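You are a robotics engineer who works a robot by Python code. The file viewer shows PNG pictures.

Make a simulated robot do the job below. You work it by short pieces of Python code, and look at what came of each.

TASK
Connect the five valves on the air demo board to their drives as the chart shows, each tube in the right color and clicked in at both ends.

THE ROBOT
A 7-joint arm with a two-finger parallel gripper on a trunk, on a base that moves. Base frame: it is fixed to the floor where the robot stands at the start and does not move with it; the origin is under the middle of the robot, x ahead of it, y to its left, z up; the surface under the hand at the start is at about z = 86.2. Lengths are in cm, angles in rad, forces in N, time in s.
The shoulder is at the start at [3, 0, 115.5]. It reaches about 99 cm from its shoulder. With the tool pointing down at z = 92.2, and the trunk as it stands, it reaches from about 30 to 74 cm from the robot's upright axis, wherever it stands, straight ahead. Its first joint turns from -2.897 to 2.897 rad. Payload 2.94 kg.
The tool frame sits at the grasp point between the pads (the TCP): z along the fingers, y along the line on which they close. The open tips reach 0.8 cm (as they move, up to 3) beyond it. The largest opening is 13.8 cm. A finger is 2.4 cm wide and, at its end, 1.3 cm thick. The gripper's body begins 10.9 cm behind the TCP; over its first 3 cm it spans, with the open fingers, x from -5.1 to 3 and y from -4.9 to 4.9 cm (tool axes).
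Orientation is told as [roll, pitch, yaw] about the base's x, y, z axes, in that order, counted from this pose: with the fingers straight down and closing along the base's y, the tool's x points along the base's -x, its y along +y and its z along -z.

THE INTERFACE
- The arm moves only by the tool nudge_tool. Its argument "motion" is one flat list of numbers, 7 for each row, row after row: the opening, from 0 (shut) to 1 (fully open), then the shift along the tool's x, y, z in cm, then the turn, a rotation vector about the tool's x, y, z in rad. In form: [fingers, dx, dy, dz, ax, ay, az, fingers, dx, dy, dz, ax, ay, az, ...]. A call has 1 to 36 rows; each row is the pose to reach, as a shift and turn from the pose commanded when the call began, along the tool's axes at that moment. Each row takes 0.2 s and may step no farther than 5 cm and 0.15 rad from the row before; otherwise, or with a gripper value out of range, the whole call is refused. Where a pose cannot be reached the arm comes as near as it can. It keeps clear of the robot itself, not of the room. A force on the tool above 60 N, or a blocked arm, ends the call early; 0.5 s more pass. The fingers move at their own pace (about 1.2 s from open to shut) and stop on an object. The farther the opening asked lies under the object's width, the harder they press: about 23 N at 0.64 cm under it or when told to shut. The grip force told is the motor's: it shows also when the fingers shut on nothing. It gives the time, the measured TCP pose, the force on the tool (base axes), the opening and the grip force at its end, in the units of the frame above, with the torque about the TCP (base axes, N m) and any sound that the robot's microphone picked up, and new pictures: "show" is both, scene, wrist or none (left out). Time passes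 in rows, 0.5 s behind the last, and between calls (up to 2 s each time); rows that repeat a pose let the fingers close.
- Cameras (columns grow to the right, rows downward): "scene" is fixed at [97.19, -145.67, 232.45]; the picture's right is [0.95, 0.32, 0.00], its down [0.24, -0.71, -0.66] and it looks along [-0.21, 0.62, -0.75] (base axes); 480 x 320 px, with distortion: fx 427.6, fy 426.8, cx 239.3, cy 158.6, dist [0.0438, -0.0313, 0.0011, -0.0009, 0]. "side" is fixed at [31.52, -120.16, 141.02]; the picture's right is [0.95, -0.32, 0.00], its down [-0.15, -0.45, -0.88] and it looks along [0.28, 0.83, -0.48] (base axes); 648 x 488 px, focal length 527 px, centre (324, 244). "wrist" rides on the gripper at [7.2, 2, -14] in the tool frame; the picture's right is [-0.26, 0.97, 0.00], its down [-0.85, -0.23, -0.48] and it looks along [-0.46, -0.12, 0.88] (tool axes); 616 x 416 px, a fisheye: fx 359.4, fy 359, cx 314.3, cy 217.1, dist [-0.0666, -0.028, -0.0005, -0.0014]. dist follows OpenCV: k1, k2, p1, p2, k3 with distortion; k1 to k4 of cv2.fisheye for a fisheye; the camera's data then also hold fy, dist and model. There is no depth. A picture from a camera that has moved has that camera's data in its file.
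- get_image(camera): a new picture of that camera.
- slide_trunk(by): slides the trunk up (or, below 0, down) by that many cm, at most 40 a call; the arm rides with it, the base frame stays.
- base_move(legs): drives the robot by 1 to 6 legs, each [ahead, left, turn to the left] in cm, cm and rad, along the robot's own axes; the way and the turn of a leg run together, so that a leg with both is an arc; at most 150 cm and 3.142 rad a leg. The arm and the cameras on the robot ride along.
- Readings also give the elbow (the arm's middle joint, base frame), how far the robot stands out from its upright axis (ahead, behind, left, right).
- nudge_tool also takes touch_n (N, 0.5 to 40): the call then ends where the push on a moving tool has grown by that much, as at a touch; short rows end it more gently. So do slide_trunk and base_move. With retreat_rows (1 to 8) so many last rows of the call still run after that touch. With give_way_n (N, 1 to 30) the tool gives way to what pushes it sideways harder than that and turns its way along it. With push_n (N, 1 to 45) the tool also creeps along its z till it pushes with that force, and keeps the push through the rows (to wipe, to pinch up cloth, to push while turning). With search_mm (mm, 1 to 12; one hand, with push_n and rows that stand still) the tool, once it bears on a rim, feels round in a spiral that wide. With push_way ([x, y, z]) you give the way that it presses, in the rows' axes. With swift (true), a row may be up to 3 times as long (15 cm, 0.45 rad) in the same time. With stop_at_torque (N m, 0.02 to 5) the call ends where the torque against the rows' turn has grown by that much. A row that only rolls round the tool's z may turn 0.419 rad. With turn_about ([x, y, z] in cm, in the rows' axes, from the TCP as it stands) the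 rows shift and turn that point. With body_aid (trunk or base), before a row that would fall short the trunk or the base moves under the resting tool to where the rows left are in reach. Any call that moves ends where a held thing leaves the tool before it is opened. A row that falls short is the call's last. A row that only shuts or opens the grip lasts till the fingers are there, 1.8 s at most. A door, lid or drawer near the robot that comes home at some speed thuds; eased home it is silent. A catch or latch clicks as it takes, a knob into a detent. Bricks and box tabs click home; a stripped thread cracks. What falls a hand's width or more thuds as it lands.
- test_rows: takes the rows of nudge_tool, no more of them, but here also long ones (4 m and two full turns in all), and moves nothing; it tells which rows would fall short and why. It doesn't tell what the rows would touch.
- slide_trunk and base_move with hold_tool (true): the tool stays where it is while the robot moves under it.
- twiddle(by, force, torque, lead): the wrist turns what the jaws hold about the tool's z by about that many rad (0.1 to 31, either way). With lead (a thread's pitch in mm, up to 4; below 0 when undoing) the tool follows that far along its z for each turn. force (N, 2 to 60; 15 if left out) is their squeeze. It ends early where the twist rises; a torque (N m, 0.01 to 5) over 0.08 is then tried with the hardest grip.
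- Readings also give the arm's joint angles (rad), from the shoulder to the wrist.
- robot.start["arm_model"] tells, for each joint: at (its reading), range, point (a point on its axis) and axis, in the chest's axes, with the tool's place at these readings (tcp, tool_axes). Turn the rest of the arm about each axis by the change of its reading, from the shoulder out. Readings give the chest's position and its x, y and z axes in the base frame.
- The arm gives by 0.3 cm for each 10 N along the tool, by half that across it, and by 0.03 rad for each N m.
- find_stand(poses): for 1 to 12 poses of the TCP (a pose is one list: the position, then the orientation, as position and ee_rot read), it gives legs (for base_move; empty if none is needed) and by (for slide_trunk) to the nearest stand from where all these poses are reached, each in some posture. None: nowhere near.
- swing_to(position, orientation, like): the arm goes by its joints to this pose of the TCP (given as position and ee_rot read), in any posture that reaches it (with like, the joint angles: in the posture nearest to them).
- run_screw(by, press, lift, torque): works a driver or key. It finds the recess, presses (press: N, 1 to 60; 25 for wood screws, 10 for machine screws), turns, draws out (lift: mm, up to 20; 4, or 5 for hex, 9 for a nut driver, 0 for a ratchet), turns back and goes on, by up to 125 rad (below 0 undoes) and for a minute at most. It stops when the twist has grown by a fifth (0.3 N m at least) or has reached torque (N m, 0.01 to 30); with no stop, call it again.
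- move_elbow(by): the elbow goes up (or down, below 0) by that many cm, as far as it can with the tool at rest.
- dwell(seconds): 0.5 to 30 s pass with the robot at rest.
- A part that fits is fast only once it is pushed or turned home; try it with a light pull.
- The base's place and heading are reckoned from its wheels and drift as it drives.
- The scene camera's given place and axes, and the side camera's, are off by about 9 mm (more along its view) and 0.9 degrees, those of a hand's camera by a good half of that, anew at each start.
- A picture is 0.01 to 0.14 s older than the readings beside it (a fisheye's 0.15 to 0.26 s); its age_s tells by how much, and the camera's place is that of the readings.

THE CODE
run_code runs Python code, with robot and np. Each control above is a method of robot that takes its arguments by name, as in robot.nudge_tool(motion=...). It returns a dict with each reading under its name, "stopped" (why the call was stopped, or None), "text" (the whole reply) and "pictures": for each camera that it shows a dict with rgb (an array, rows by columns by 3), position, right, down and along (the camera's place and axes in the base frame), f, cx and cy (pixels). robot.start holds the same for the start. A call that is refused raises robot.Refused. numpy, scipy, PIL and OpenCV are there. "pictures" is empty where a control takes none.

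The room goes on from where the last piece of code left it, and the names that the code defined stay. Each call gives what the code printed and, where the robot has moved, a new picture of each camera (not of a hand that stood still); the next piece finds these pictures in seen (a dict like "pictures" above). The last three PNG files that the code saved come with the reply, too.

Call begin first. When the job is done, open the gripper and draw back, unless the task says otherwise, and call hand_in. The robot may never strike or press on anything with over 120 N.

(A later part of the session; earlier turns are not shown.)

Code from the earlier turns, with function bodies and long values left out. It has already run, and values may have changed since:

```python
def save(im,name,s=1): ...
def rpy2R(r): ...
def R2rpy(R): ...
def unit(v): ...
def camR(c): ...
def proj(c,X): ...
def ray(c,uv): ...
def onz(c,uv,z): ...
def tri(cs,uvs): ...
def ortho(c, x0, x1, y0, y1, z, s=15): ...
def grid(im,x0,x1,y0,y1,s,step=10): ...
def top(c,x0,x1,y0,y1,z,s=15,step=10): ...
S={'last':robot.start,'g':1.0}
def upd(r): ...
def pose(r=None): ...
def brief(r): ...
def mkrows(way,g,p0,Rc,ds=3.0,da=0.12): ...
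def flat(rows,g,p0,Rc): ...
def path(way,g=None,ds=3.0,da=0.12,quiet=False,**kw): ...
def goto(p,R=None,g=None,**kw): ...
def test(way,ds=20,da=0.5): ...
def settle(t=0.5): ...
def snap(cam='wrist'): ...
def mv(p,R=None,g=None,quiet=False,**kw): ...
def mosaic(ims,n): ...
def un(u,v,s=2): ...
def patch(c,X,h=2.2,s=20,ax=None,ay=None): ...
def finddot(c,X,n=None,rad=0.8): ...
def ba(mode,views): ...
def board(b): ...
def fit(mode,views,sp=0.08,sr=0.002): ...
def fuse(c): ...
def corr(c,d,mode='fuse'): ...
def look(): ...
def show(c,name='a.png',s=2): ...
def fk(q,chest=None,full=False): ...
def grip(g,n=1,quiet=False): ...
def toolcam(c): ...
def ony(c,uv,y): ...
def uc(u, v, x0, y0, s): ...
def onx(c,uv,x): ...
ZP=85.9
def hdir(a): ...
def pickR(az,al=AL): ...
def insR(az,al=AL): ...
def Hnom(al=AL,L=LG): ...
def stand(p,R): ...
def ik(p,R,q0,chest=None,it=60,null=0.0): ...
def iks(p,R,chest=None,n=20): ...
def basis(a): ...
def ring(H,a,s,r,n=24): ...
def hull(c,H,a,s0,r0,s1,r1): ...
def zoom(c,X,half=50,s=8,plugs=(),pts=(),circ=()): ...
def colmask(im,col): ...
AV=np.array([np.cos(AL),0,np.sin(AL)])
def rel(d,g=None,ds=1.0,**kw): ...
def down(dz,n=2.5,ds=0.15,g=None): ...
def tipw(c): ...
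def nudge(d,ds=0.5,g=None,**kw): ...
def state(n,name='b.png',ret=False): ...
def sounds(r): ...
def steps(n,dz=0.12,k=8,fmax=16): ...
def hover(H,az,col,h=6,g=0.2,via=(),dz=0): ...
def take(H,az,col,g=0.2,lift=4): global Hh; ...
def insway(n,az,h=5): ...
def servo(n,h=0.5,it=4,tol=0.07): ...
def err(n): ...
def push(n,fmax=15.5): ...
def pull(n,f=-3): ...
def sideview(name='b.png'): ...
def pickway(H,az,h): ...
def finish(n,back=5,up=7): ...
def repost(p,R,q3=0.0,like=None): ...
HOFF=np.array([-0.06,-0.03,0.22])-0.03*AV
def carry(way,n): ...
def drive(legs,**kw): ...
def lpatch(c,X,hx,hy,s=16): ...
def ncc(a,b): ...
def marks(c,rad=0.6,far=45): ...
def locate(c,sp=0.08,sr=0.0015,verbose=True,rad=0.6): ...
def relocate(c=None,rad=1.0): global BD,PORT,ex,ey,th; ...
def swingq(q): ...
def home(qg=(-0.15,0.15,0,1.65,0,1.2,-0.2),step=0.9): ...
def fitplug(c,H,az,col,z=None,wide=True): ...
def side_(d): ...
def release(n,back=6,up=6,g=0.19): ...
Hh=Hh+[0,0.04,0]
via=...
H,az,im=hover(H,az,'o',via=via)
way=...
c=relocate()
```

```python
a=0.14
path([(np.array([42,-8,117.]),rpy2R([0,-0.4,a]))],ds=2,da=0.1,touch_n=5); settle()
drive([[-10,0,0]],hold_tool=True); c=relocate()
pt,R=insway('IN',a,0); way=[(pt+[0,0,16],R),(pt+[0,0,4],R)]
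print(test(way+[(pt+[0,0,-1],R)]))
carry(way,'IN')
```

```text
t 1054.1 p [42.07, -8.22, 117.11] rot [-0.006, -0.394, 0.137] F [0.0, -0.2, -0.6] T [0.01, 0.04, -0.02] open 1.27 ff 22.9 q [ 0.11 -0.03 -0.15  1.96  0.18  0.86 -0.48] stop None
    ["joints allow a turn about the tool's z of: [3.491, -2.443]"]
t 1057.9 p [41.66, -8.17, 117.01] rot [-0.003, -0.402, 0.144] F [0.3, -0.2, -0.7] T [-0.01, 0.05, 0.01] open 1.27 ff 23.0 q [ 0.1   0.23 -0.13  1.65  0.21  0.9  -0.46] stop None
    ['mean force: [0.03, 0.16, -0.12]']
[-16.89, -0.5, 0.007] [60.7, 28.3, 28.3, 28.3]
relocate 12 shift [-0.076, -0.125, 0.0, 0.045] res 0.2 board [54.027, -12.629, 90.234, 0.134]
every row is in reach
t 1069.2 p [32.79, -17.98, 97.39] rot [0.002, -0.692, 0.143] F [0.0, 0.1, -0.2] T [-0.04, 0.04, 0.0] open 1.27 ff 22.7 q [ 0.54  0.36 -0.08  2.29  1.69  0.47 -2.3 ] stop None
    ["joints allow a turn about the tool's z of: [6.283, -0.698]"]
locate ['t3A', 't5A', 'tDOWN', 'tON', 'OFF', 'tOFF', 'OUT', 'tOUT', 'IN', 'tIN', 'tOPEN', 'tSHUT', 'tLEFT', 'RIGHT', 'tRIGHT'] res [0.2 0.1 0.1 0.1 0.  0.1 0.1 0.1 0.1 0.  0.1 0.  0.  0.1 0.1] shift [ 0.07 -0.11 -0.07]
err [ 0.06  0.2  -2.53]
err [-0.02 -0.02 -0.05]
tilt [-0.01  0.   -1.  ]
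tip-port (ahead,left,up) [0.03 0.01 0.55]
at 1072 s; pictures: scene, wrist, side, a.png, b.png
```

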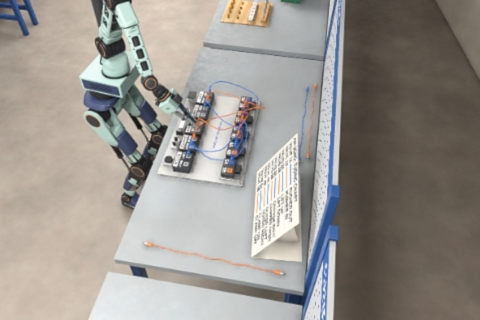

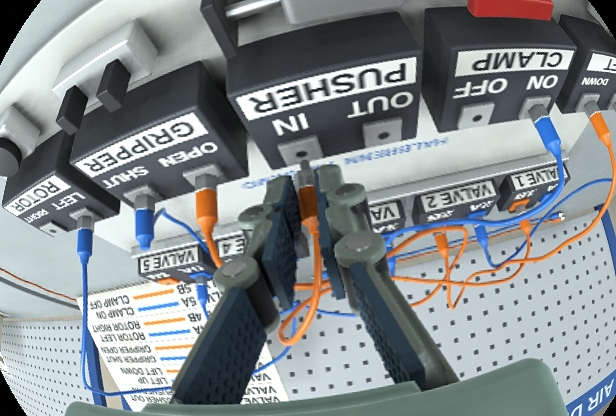

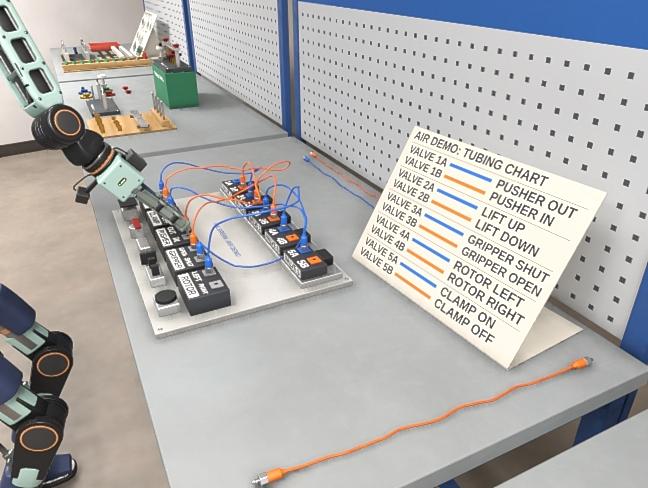

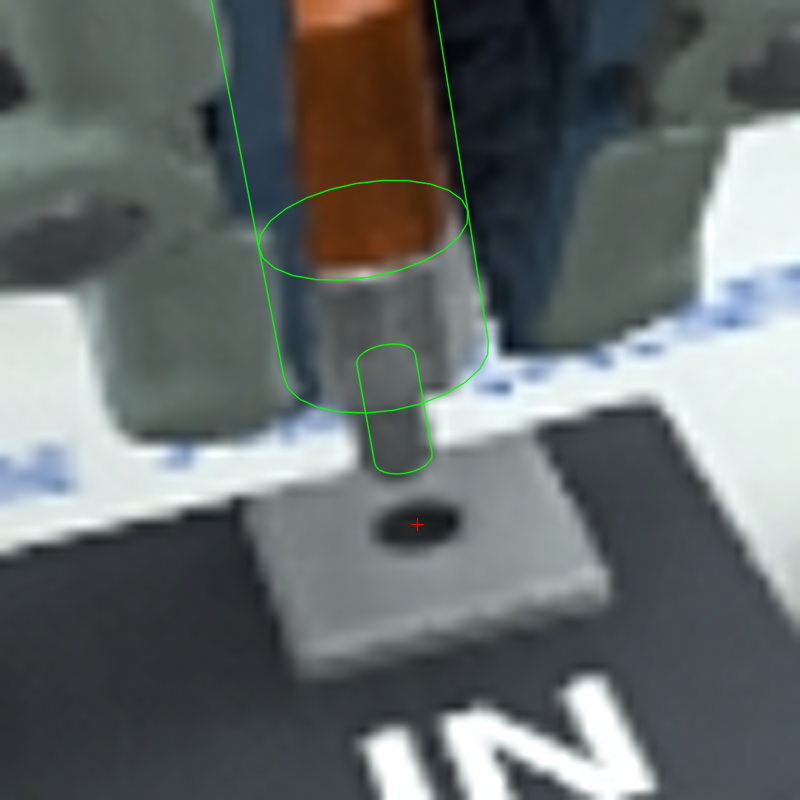

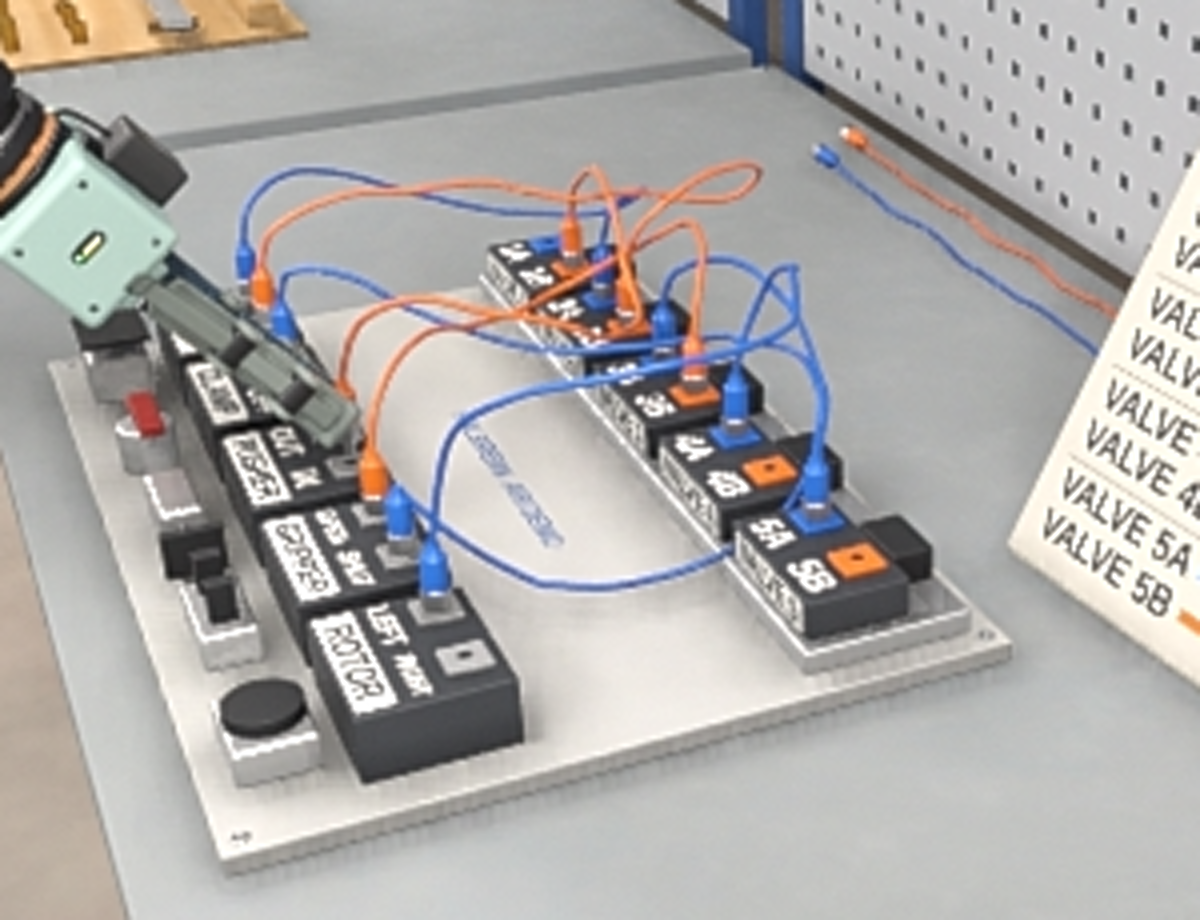

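```python
Hh[1]+=0.03; side_(-0.04); finish('IN',back=5,up=12)
```

```text
touch [ 0.09  0.02 -0.14] [-0.01, -0.49, -0.34] []
[ 0.1   0.03 -0.14] F [-0.42 -0.32  2.62] 1.27 []
[ 0.09  0.03 -0.2 ] F [-0.13 -1.48  4.93] 1.27 []
[ 0.09  0.03 -0.22] F [-0.05 -1.52  5.67] 1.27 []
[ 0.1   0.03 -0.29] F [-0.5  -0.48  7.6 ] 1.27 []
[ 0.1   0.02 -0.35] F [-0.96  0.37  9.87] 1.27 []
[ 0.17  0.01 -0.44] F [-1.87  0.1  11.6 ] 1.27 []
[ 0.17  0.   -0.6 ] F [-1.    0.61  9.84] 1.27 []
[ 0.16  0.   -0.79] F [-0.37 -0.95  9.43] 1.27 ['heard: snap']
[ 0.16  0.   -0.79] F [-1.11  0.43 12.88] 1.27 []
tip-port (ahead,left,up) [ 0.16  0.   -0.79]
pull 3 [ 0.09  0.01 -0.8 ] F [ 0.27 -1.17 -4.59] 1.27 []
t 1096.3 p [29.92, -18.13, 109.29] rot [-0.002, -0.697, 0.145] F [0.0, 0.4, -1.1] T [0.0, -0.01, -0.01] open 2.66 ff 0.0 q [ 0.49  0.04 -0.17  2.26  1.04  0.57 -1.62] stop None
    ["joints allow a turn about the tool's z of: [4.538, -1.396]"]
IN DONE
at 1096 s; pictures: scene, wrist, side, a.png
```

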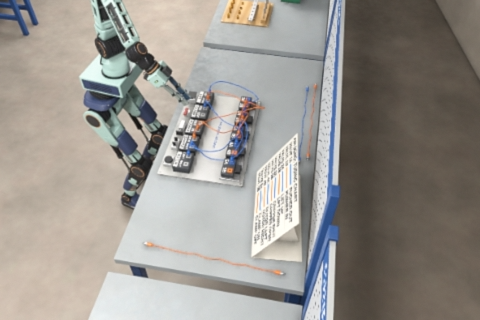

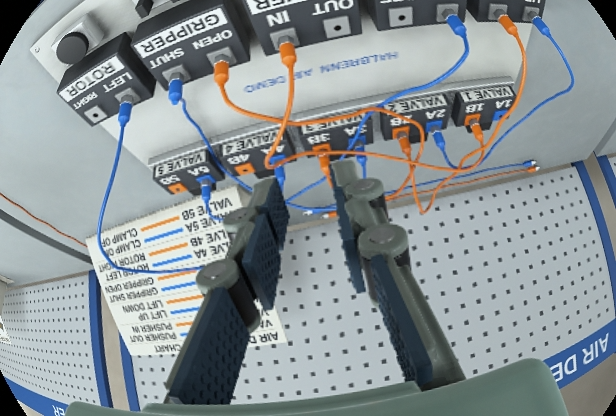

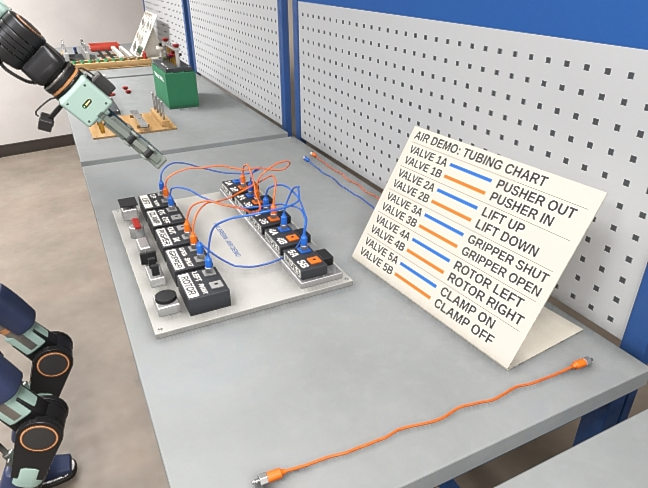

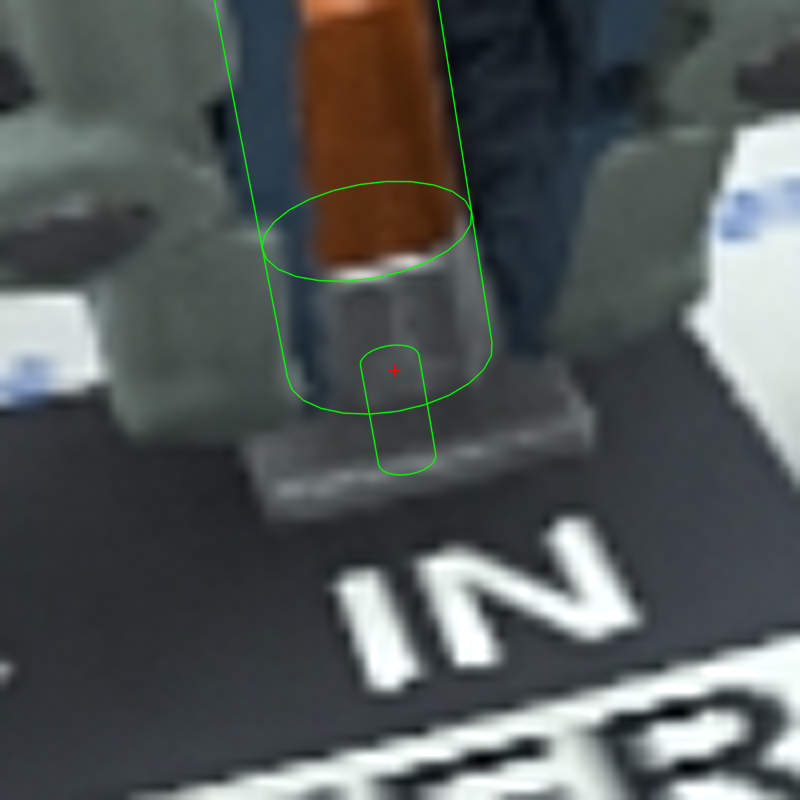

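```python
path([(np.array([31,-14,118.]),rpy2R([0,-0.5,0.1])),(np.array([34,10,118.]),rpy2R([0,0,0]))],g=0.2); settle()
drive([[17,0,0]]); c=relocate()
H=np.array([76.84,35.12,ZP])
via=[(np.array([54,26,112.]),rpy2R([0,0,-0.6])),(np.array([58,28,108.]),rpy2R([0,0,-1.3])),(np.array([62,29,104.]),rpy2R([0,0.1,-1.9]))]
for az in [1.55,1.45,1.35,1.25,1.15]:
    print(az,test(via+[pickway(H,az,6),pickway(H,az,0)])[:150])
```

```text
t 1099.4 p [33.68, 9.9, 117.99] rot [-0.002, -0.002, 0.0] F [-0.6, 0.3, 0.5] T [0.03, -0.02, 0.01] open 2.76 ff 0.0 q [ 0.    0.3   0.27  1.47 -0.08  1.38  0.28] stop None
    ["joints allow a turn about the tool's z of: [2.793, -4.014]"]
t 1102.1 p [50.89, 9.8, 118.04] rot [0.005, -0.003, -0.006] F [0.2, -0.8, 0.2] T [-0.03, 0.0, 0.0] open 2.76 ff 0.1 q [ 0.    0.3   0.27  1.48 -0.08  1.38  0.28] stop None
    ['mean force: [0.19, -0.11, -0.03]']
[0.47, -0.32, 0.005] [55.6, 28.3, 28.3, 28.3]
relocate 5 shift [0.193, 0.114, -0.001, 0.017] res 0.1 board [54.221, -12.515, 90.234, 0.132]
1.55 would fall short: row 8, 9 (row 8: the arm is stretched; short by 2.9 cm and 0.157 rad; no clear posture reaches the last pose from here; it does with
1.45 would fall short: row 8, 9 (row 8: the arm is stretched; short by 0.5 cm and 0.017 rad; the last pose is in reach with the trunk moved by -10.0 cm; wi
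1.35 every row is in reach
1.25 every row is in reach
1.15 every row is in reach
at 1102 s; pictures: scene, wrist, side
```

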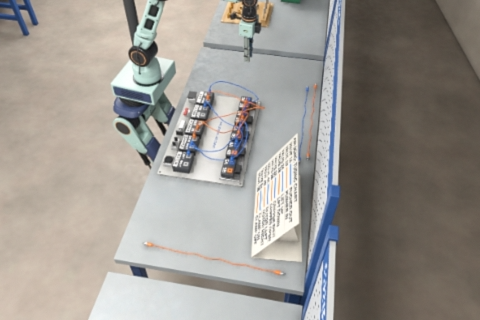

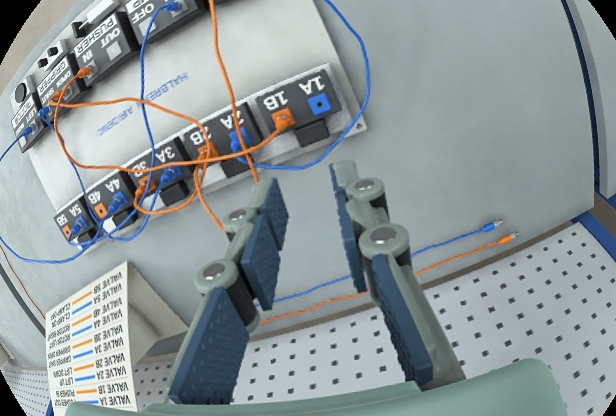

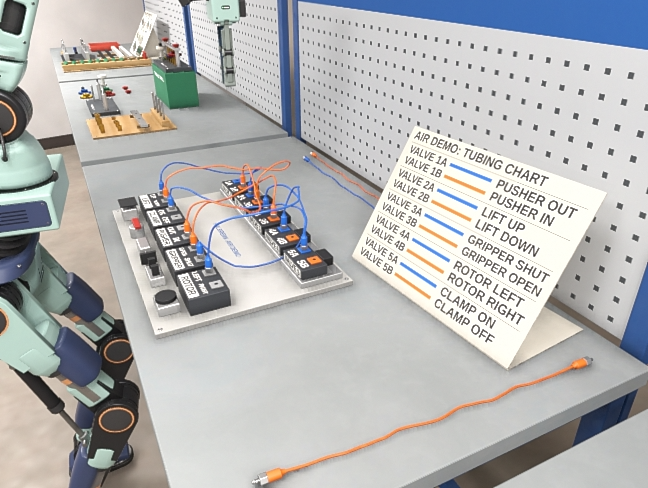

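```python
def vH(H,az,azh,k=1.7): return H-k*hdir(az)+k*hdir(azh)
azh=1.3; az=1.68; H=np.array([77.0,35.2,ZP])
path(via+[pickway(vH(H,az,azh),azh,5)],g=0.22); settle(); c=look()
H,az,sc=fitplug(c,H,az,'b'); print(H,az,sc)
r=mv(*pickway(vH(H,az,azh),azh,1.4),g=0.22,ds=1.5,touch_n=8); c=look()
H,az,sc=fitplug(c,H,az,'b',wide=False); print(H,az,sc)
save(zoom(c,H-0.7*hdir(az),plugs=[(H,hdir(az))]),'a.png')
```

```text
t 1107.6 p [76.77, 31.93, 92.73] rot [-0.002, 0.862, -1.838] F [0.7, -0.5, -0.7] T [0.02, 0.01, 0.01] open 3.04 ff 0.1 q [-0.05  1.33  0.39  0.68  0.55  0.89  1.63] stop None
    ["joints allow a turn about the tool's z of: [1.396, -5.061]"]
[77.08 34.95 85.9 ] 1.7243719837829867 543.0388949206355
t 1110.6 p [76.98, 32.05, 89.18] rot [0.002, 0.877, -1.835] F [0.5, 0.4, -0.8] T [-0.04, 0.01, -0.02] open 3.04 ff 0.2 q [-0.06  1.41  0.41  0.62  0.56  0.87  1.59] stop None
    ['mean force: [-0.28, -0.12, -0.29]']
[77.08 34.92 85.9 ] 1.7256954011871364 669.5780661294857
at 1111 s; pictures: scene, wrist, side, a.png
```

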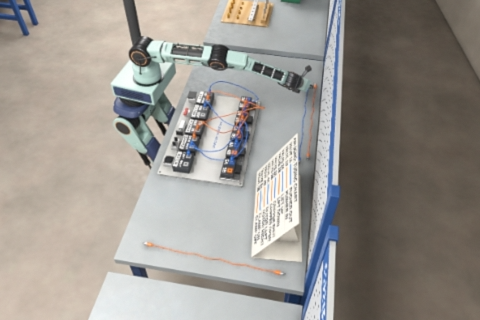

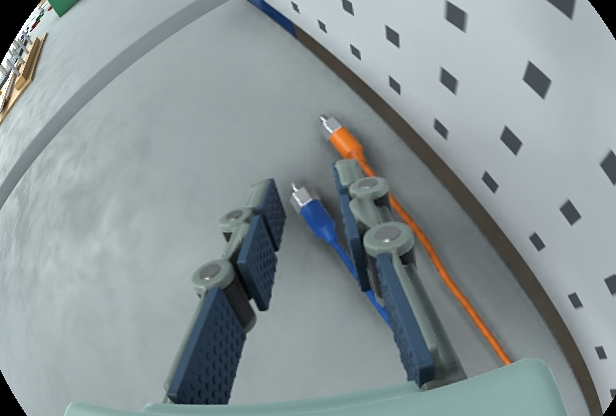

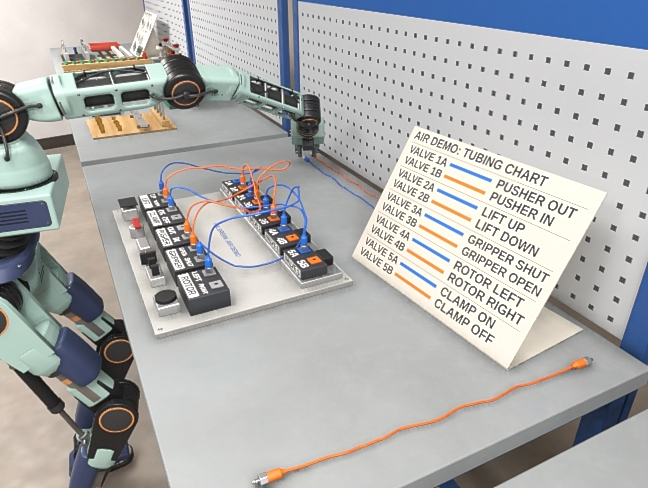

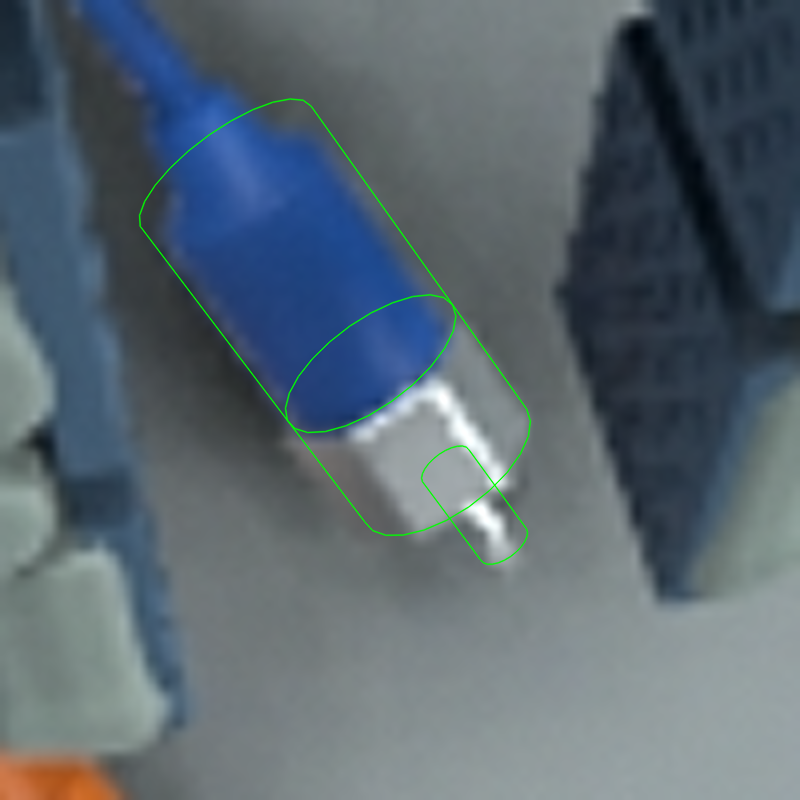

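```python
def touchgrip(g,lift=3):
    p0,Rc=pose()
    r=upd(robot.nudge_tool(motion=flat(mkrows([(p0-[0,0,0.6],Rc),(p0-[0,0,2.1],Rc)],g,p0,Rc,0.15),g,p0,Rc),touch_n=2.5)); st=r['stopped']; settle(); print('touch' if st else 'NO TOUCH',pose()[0])
    if abs(pose()[0][2]-87.8)>0.3: print('height off'); return
    grip(0.0,quiet=True); nudge([0,0,lift],ds=1); r=settle(); print('opening',r['opening'],r['finger_force'])
    c=look(); save(zoom(toolcam(c),Hnom(),plugs=[(Hnom()+0.04*AV+[0,0.03,0]+HOFF,AV)]),'a.png'); return c
c=touchgrip(0.22)
```

```text
touch [76.89 31.99 87.81]
opening 1.27 22.6
at 1116 s; pictures: scene, wrist, side, a.png
```

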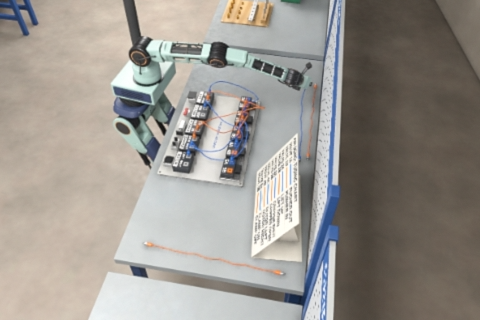

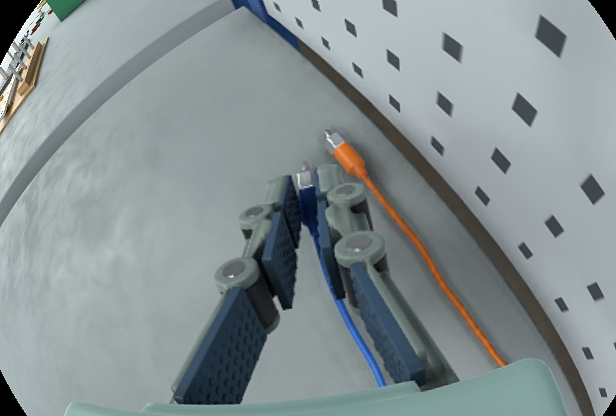

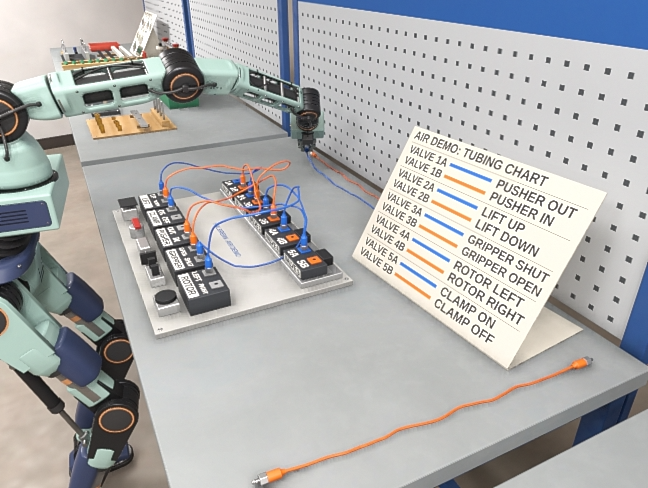

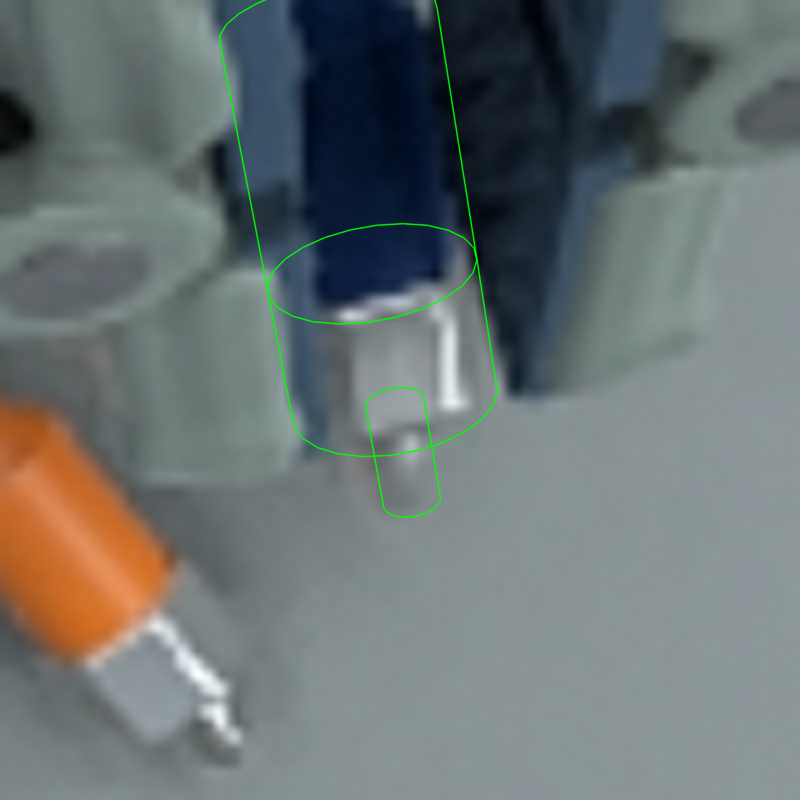

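```python
Hh=Hnom()-0.06*AV+[0,0.04,0]+HOFF
way=[(np.array([70,36,91.]),pickR(1.5)),(np.array([60,41,91.]),pickR(1.9)),(np.array([50,44,91.]),pickR(2.2)),(np.array([40,45,91.]),pickR(2.4))]
print(test(way))
r=path(way,ds=1.5,da=0.08,touch_n=5); settle()
c=look(); save(top(c,15,95,-20,60,ZP,10,10),'a.png'); sideview()
```

```text
every row is in reach
t 1132.6 p [39.9, 44.89, 90.87] rot [-0.001, 0.87, -0.745] F [0.5, -0.4, 0.8] T [0.01, -0.01, 0.0] open 1.27 ff 22.6 q [-0.21  1.13  0.58  1.29  0.35  1.1   1.09] stop None
    ["joints allow a turn about the tool's z of: [2.269, -4.887]"]
at 1133 s; pictures: scene, wrist, side, a.png, b.png
```

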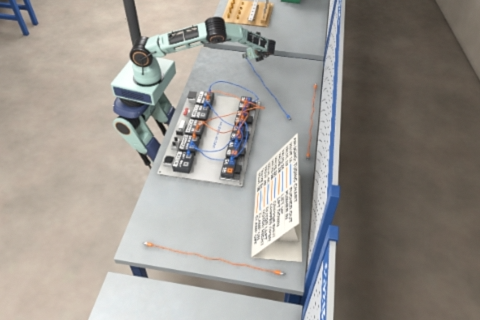

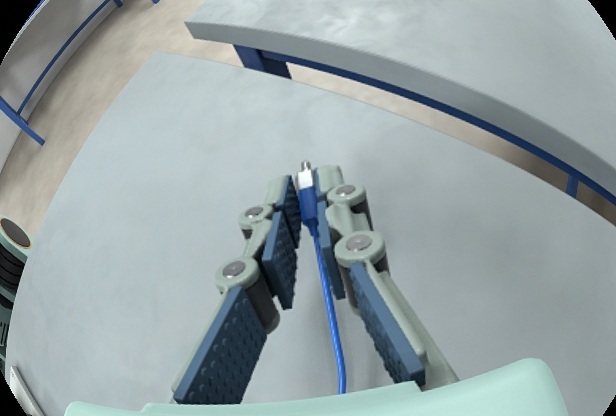

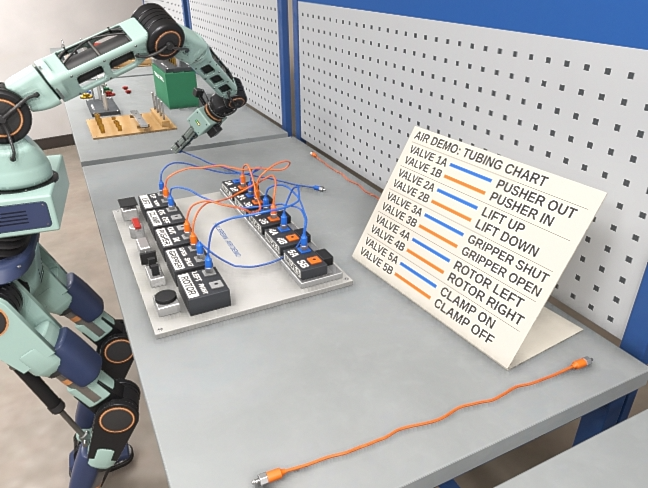

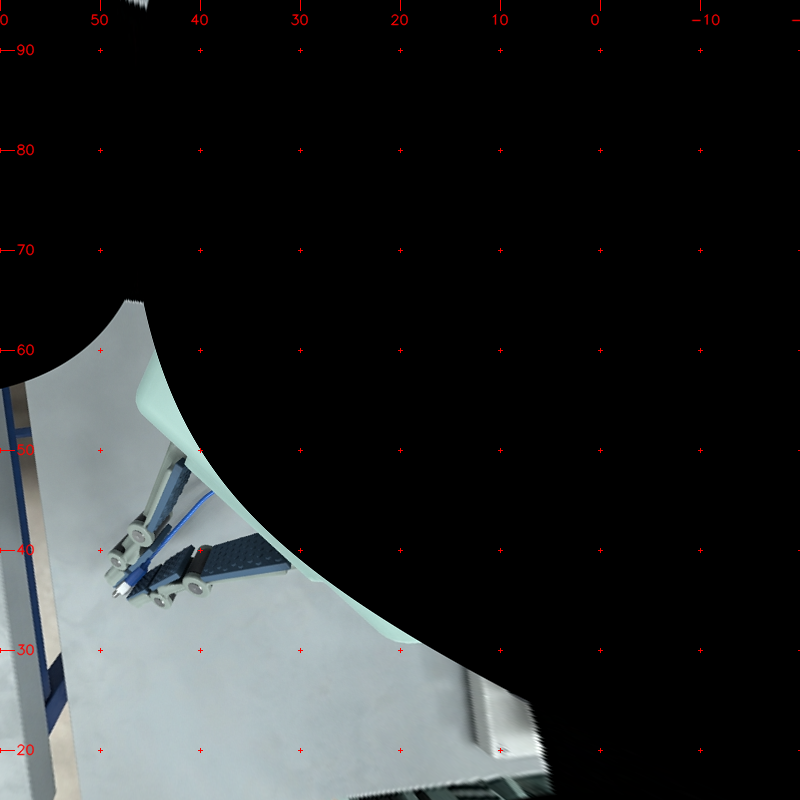

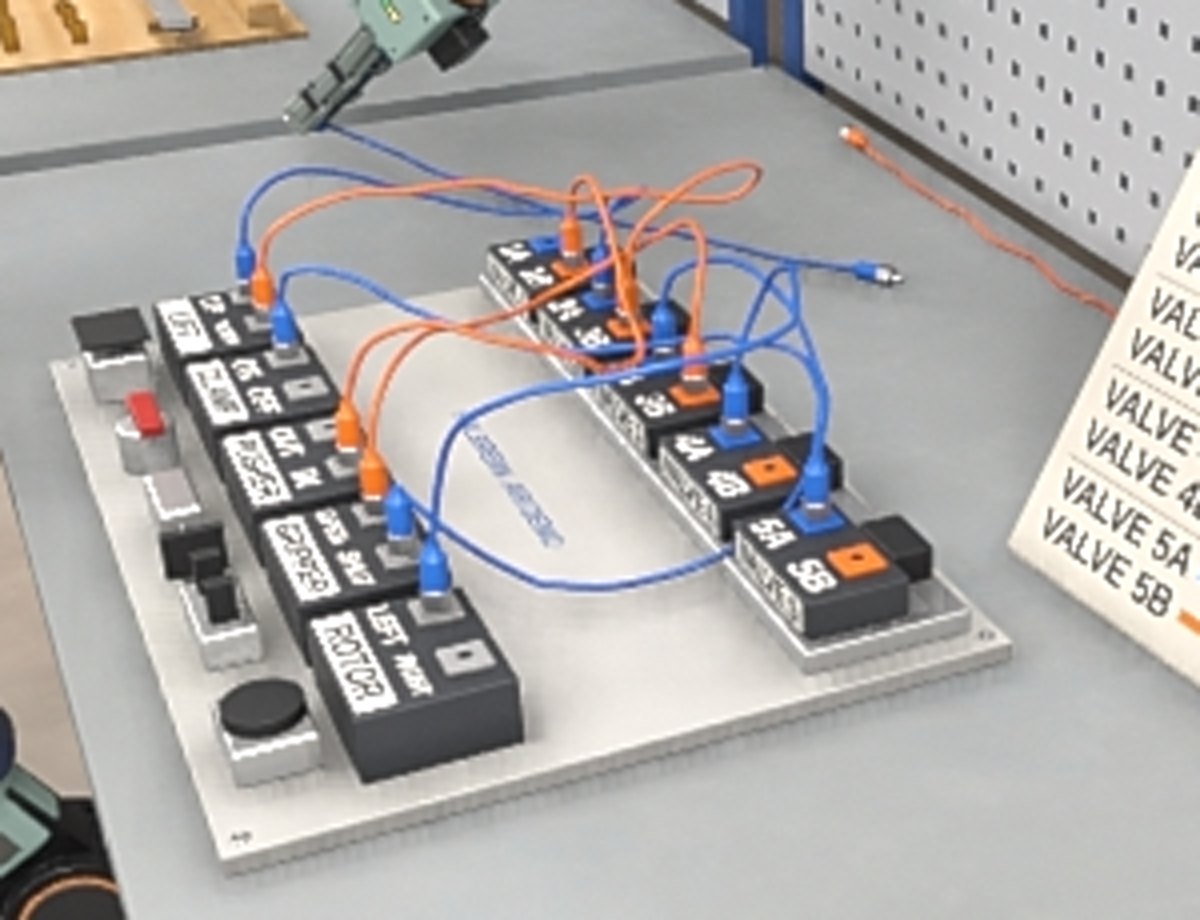

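```python
def putdown(xy,az,g=0.2,up=12):
    R=pickR(az); path([(np.r_[xy,89.0],R)],ds=1.5,da=0.08,touch_n=5,quiet=True); settle()
    p0,Rc=pose(); r=upd(robot.nudge_tool(motion=flat(mkrows([(p0-[0,0,1.6],Rc)],0.0,p0,Rc,0.15),0.0,p0,Rc),touch_n=2.5)); print('touch' if r['stopped'] else 'no touch',pose()[0]); settle()
    grip(g,quiet=True); nudge([0,0,up],ds=1.5); settle()
putdown([37,45.5],2.4)
way=[(np.array([48,35,108.]),rpy2R([0,0,-0.3])),(np.array([56,25,110.]),rpy2R([0,0,0.6])),(np.array([60,21,108.]),rpy2R([0,0,1.4]))]
print(test(way)); path(way); settle(); c=look()
save(top(c,45,95,-15,45,ZP,13,5),'a.png')
```

```text
touch [36.99 45.36 87.91]
every row is in reach
t 1146.9 p [60.33, 21.0, 108.09] rot [0.003, 0.007, 1.401] F [-0.1, 0.0, 0.8] T [0.01, -0.02, 0.02] open 2.79 ff 0.2 q [-0.02  0.8   0.67  1.09 -0.47  1.41 -0.79] stop None
    ["joints allow a turn about the tool's z of: [4.189, -2.443]"]
at 1147 s; pictures: scene, wrist, side, a.png
```

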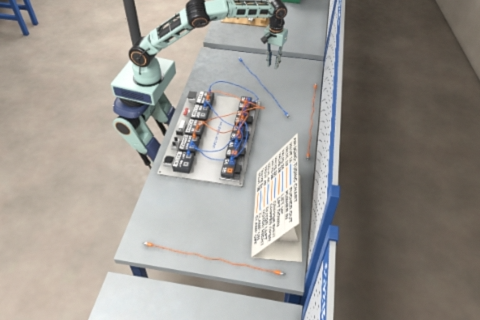

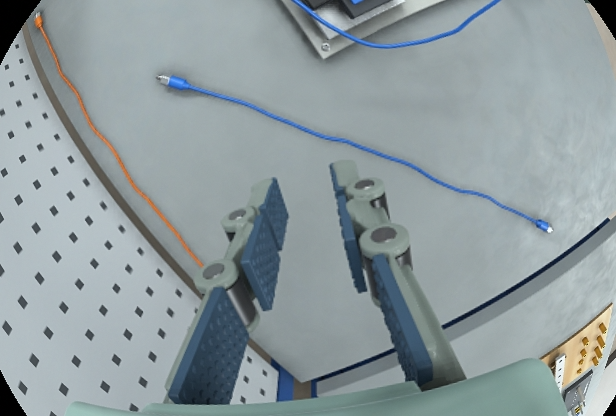

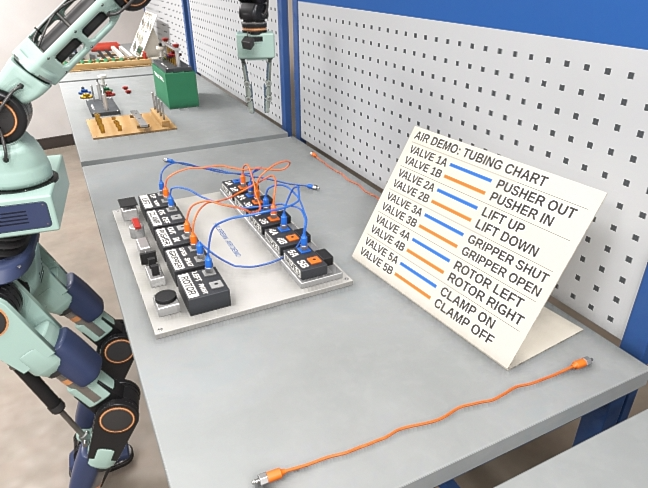

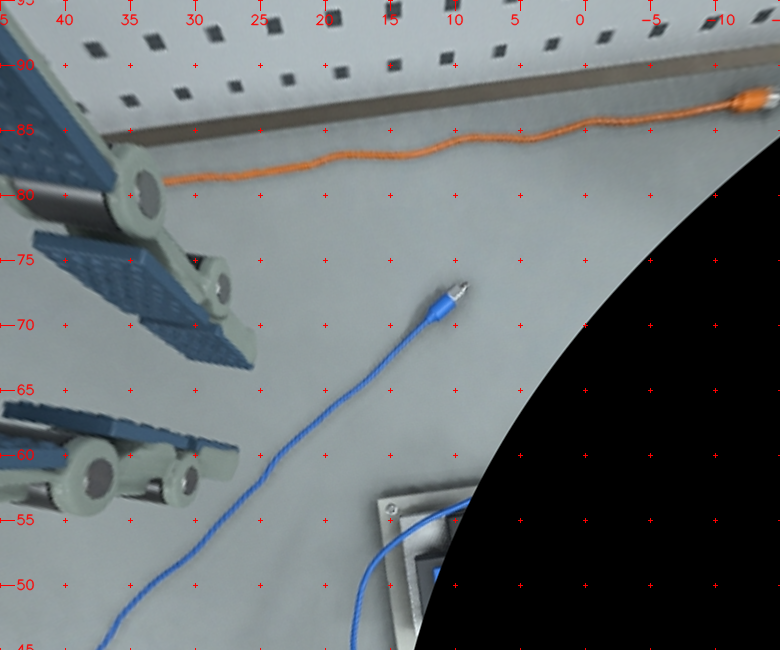

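```python
H=np.array([72.7,9.7,ZP]); az=-0.8
via=[(np.array([64,18,104.]),pickR(az,0.3))]
print(test(via+[pickway(H,az,6),pickway(H,az,0)]))
H,az,im=hover(H,az,'b',via=via); save(im,'a.png'); brief(S['last'])
```

```text
every row is in reach
hover fit [72.53  9.61 85.9 ] -0.846 526
t 1151.2 p [70.53, 12.02, 93.68] rot [-0.009, 0.87, 2.337] F [0.5, 0.1, -0.2] T [-0.02, 0.06, 0.02] open 2.79 ff 0.1 q [-0.26  0.99  0.34  1.36 -1.42  1.1  -1.  ] stop None
    ['mean force: [-0.56, -0.2, 0.03]']
at 1151 s; pictures: scene, wrist, side, a.png
```

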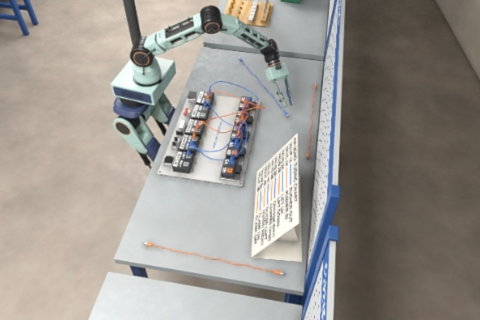

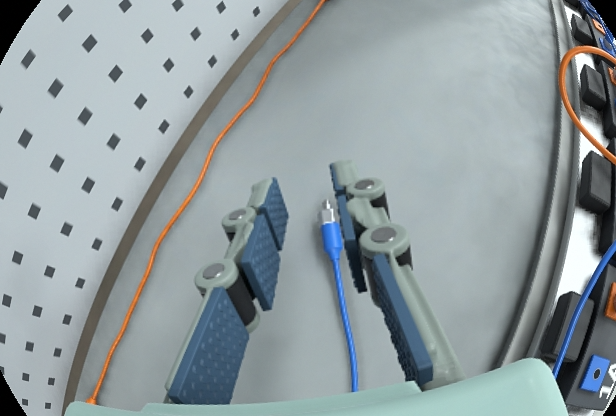

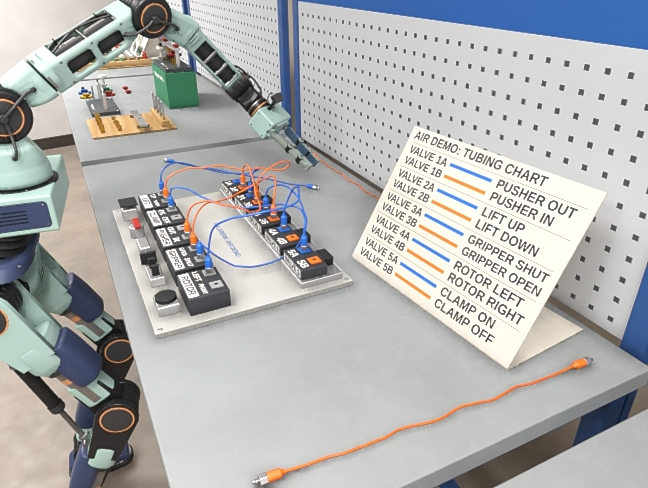

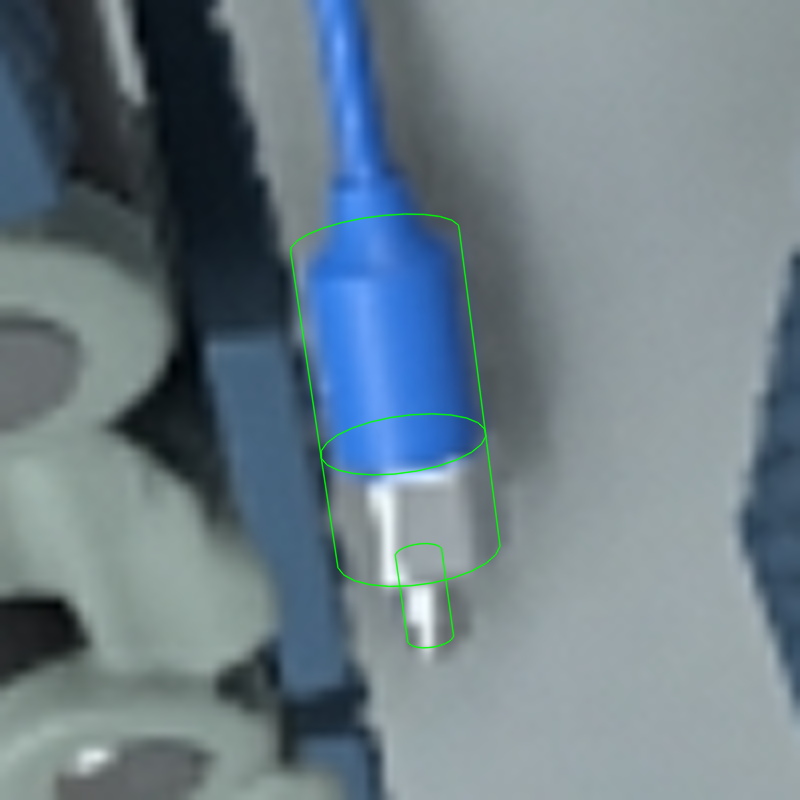

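```python
c=take(H,az,'b')
```

```text
near fit [72.63  9.67 85.9 ] -0.828 662
down: z-nom 0.00 touch Ht [0.53 0.05 3.55] along err -0.03 daz 0.04 630
opening 1.29 22.7
at 1160 s; pictures: scene, wrist, side, a.png
```

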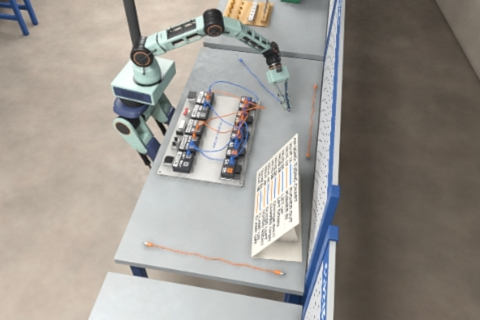

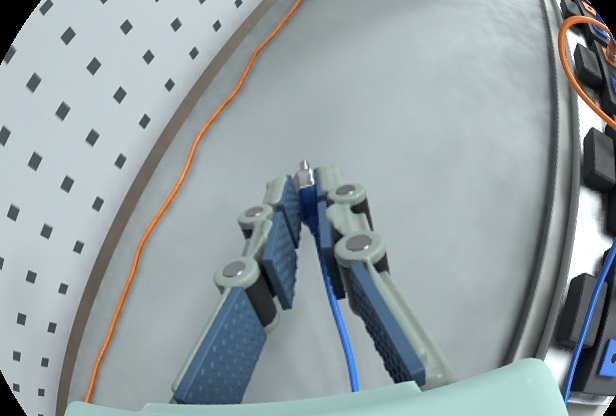

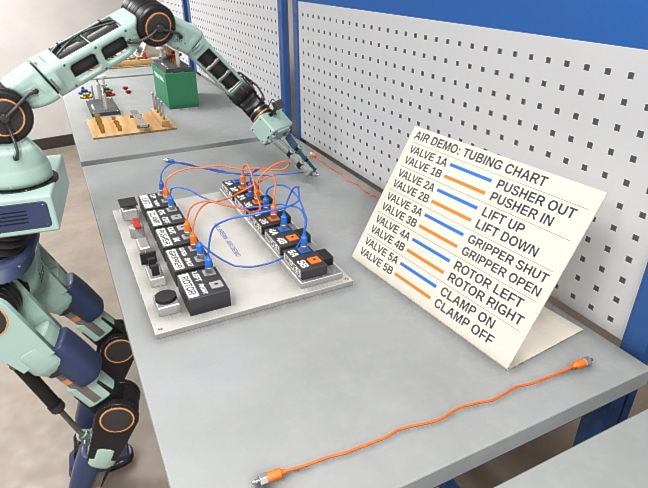

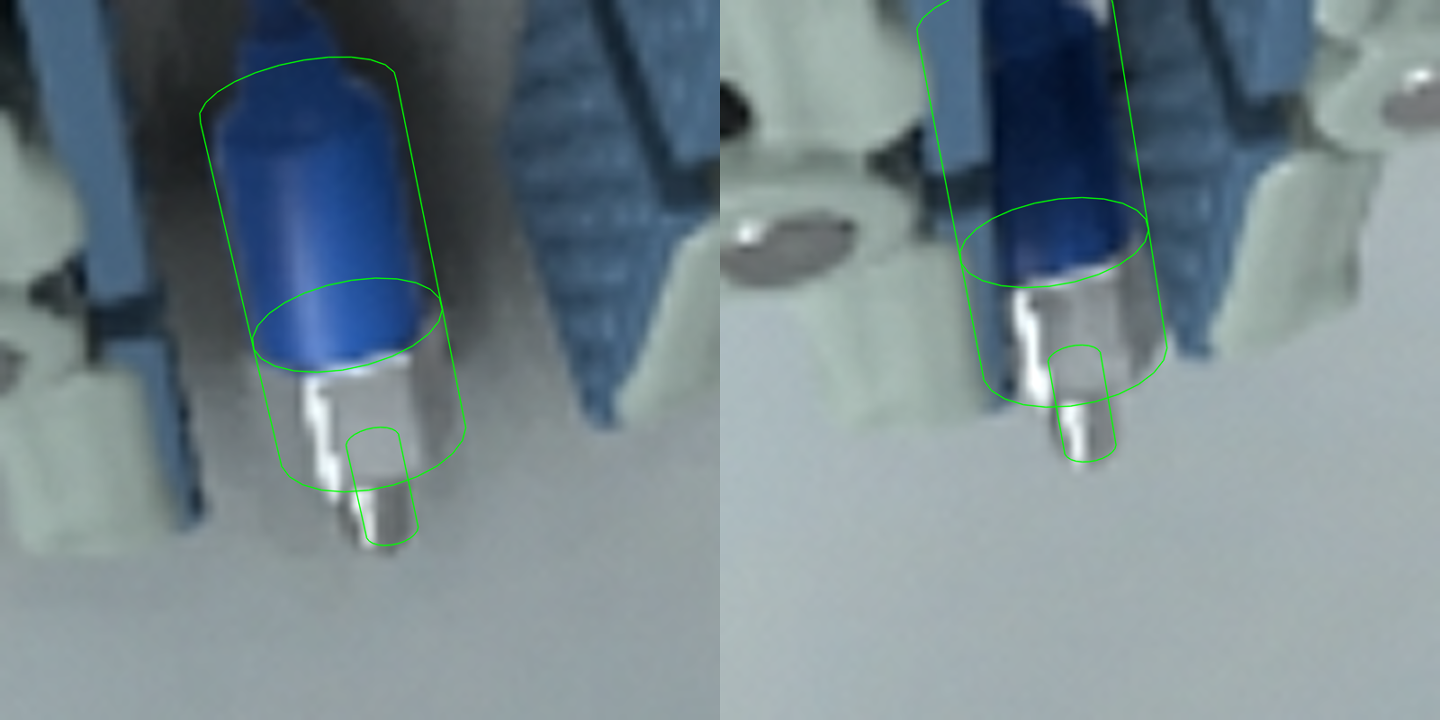

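```python
a=-0.7; pt,R=insway('1A',a,0)
way=[(np.array([67,11,102.]),pickR(-0.83,0.5)),(np.array([63,10,113.]),rpy2R([0,0,1.9])),(np.array([60,10,114.]),rpy2R([0,0,0.8])),(np.array([56,12,114.]),rpy2R([0,0,-0.3]))]
way2=[(pt+[1,2,16],R),(pt+[0,0,4],R)]
print(test(way)); r=path(way,ds=2,da=0.1,touch_n=5); settle(); print(test(way2+[(pt+[0,0,-1],R)])); sideview()
```

```text
every row is in reach
t 1173.7 p [56.02, 12.01, 114.07] rot [0.004, -0.006, -0.303] F [-0.5, -0.3, 0.0] T [-0.01, 0.01, -0.01] open 1.29 ff 22.7 q [ 0.01  0.48  0.35  1.34 -0.16  1.35  0.65] stop None
    ["joints allow a turn about the tool's z of: [2.618, -4.189]"]
every row is in reach
at 1174 s; pictures: scene, wrist, side, b.png
```

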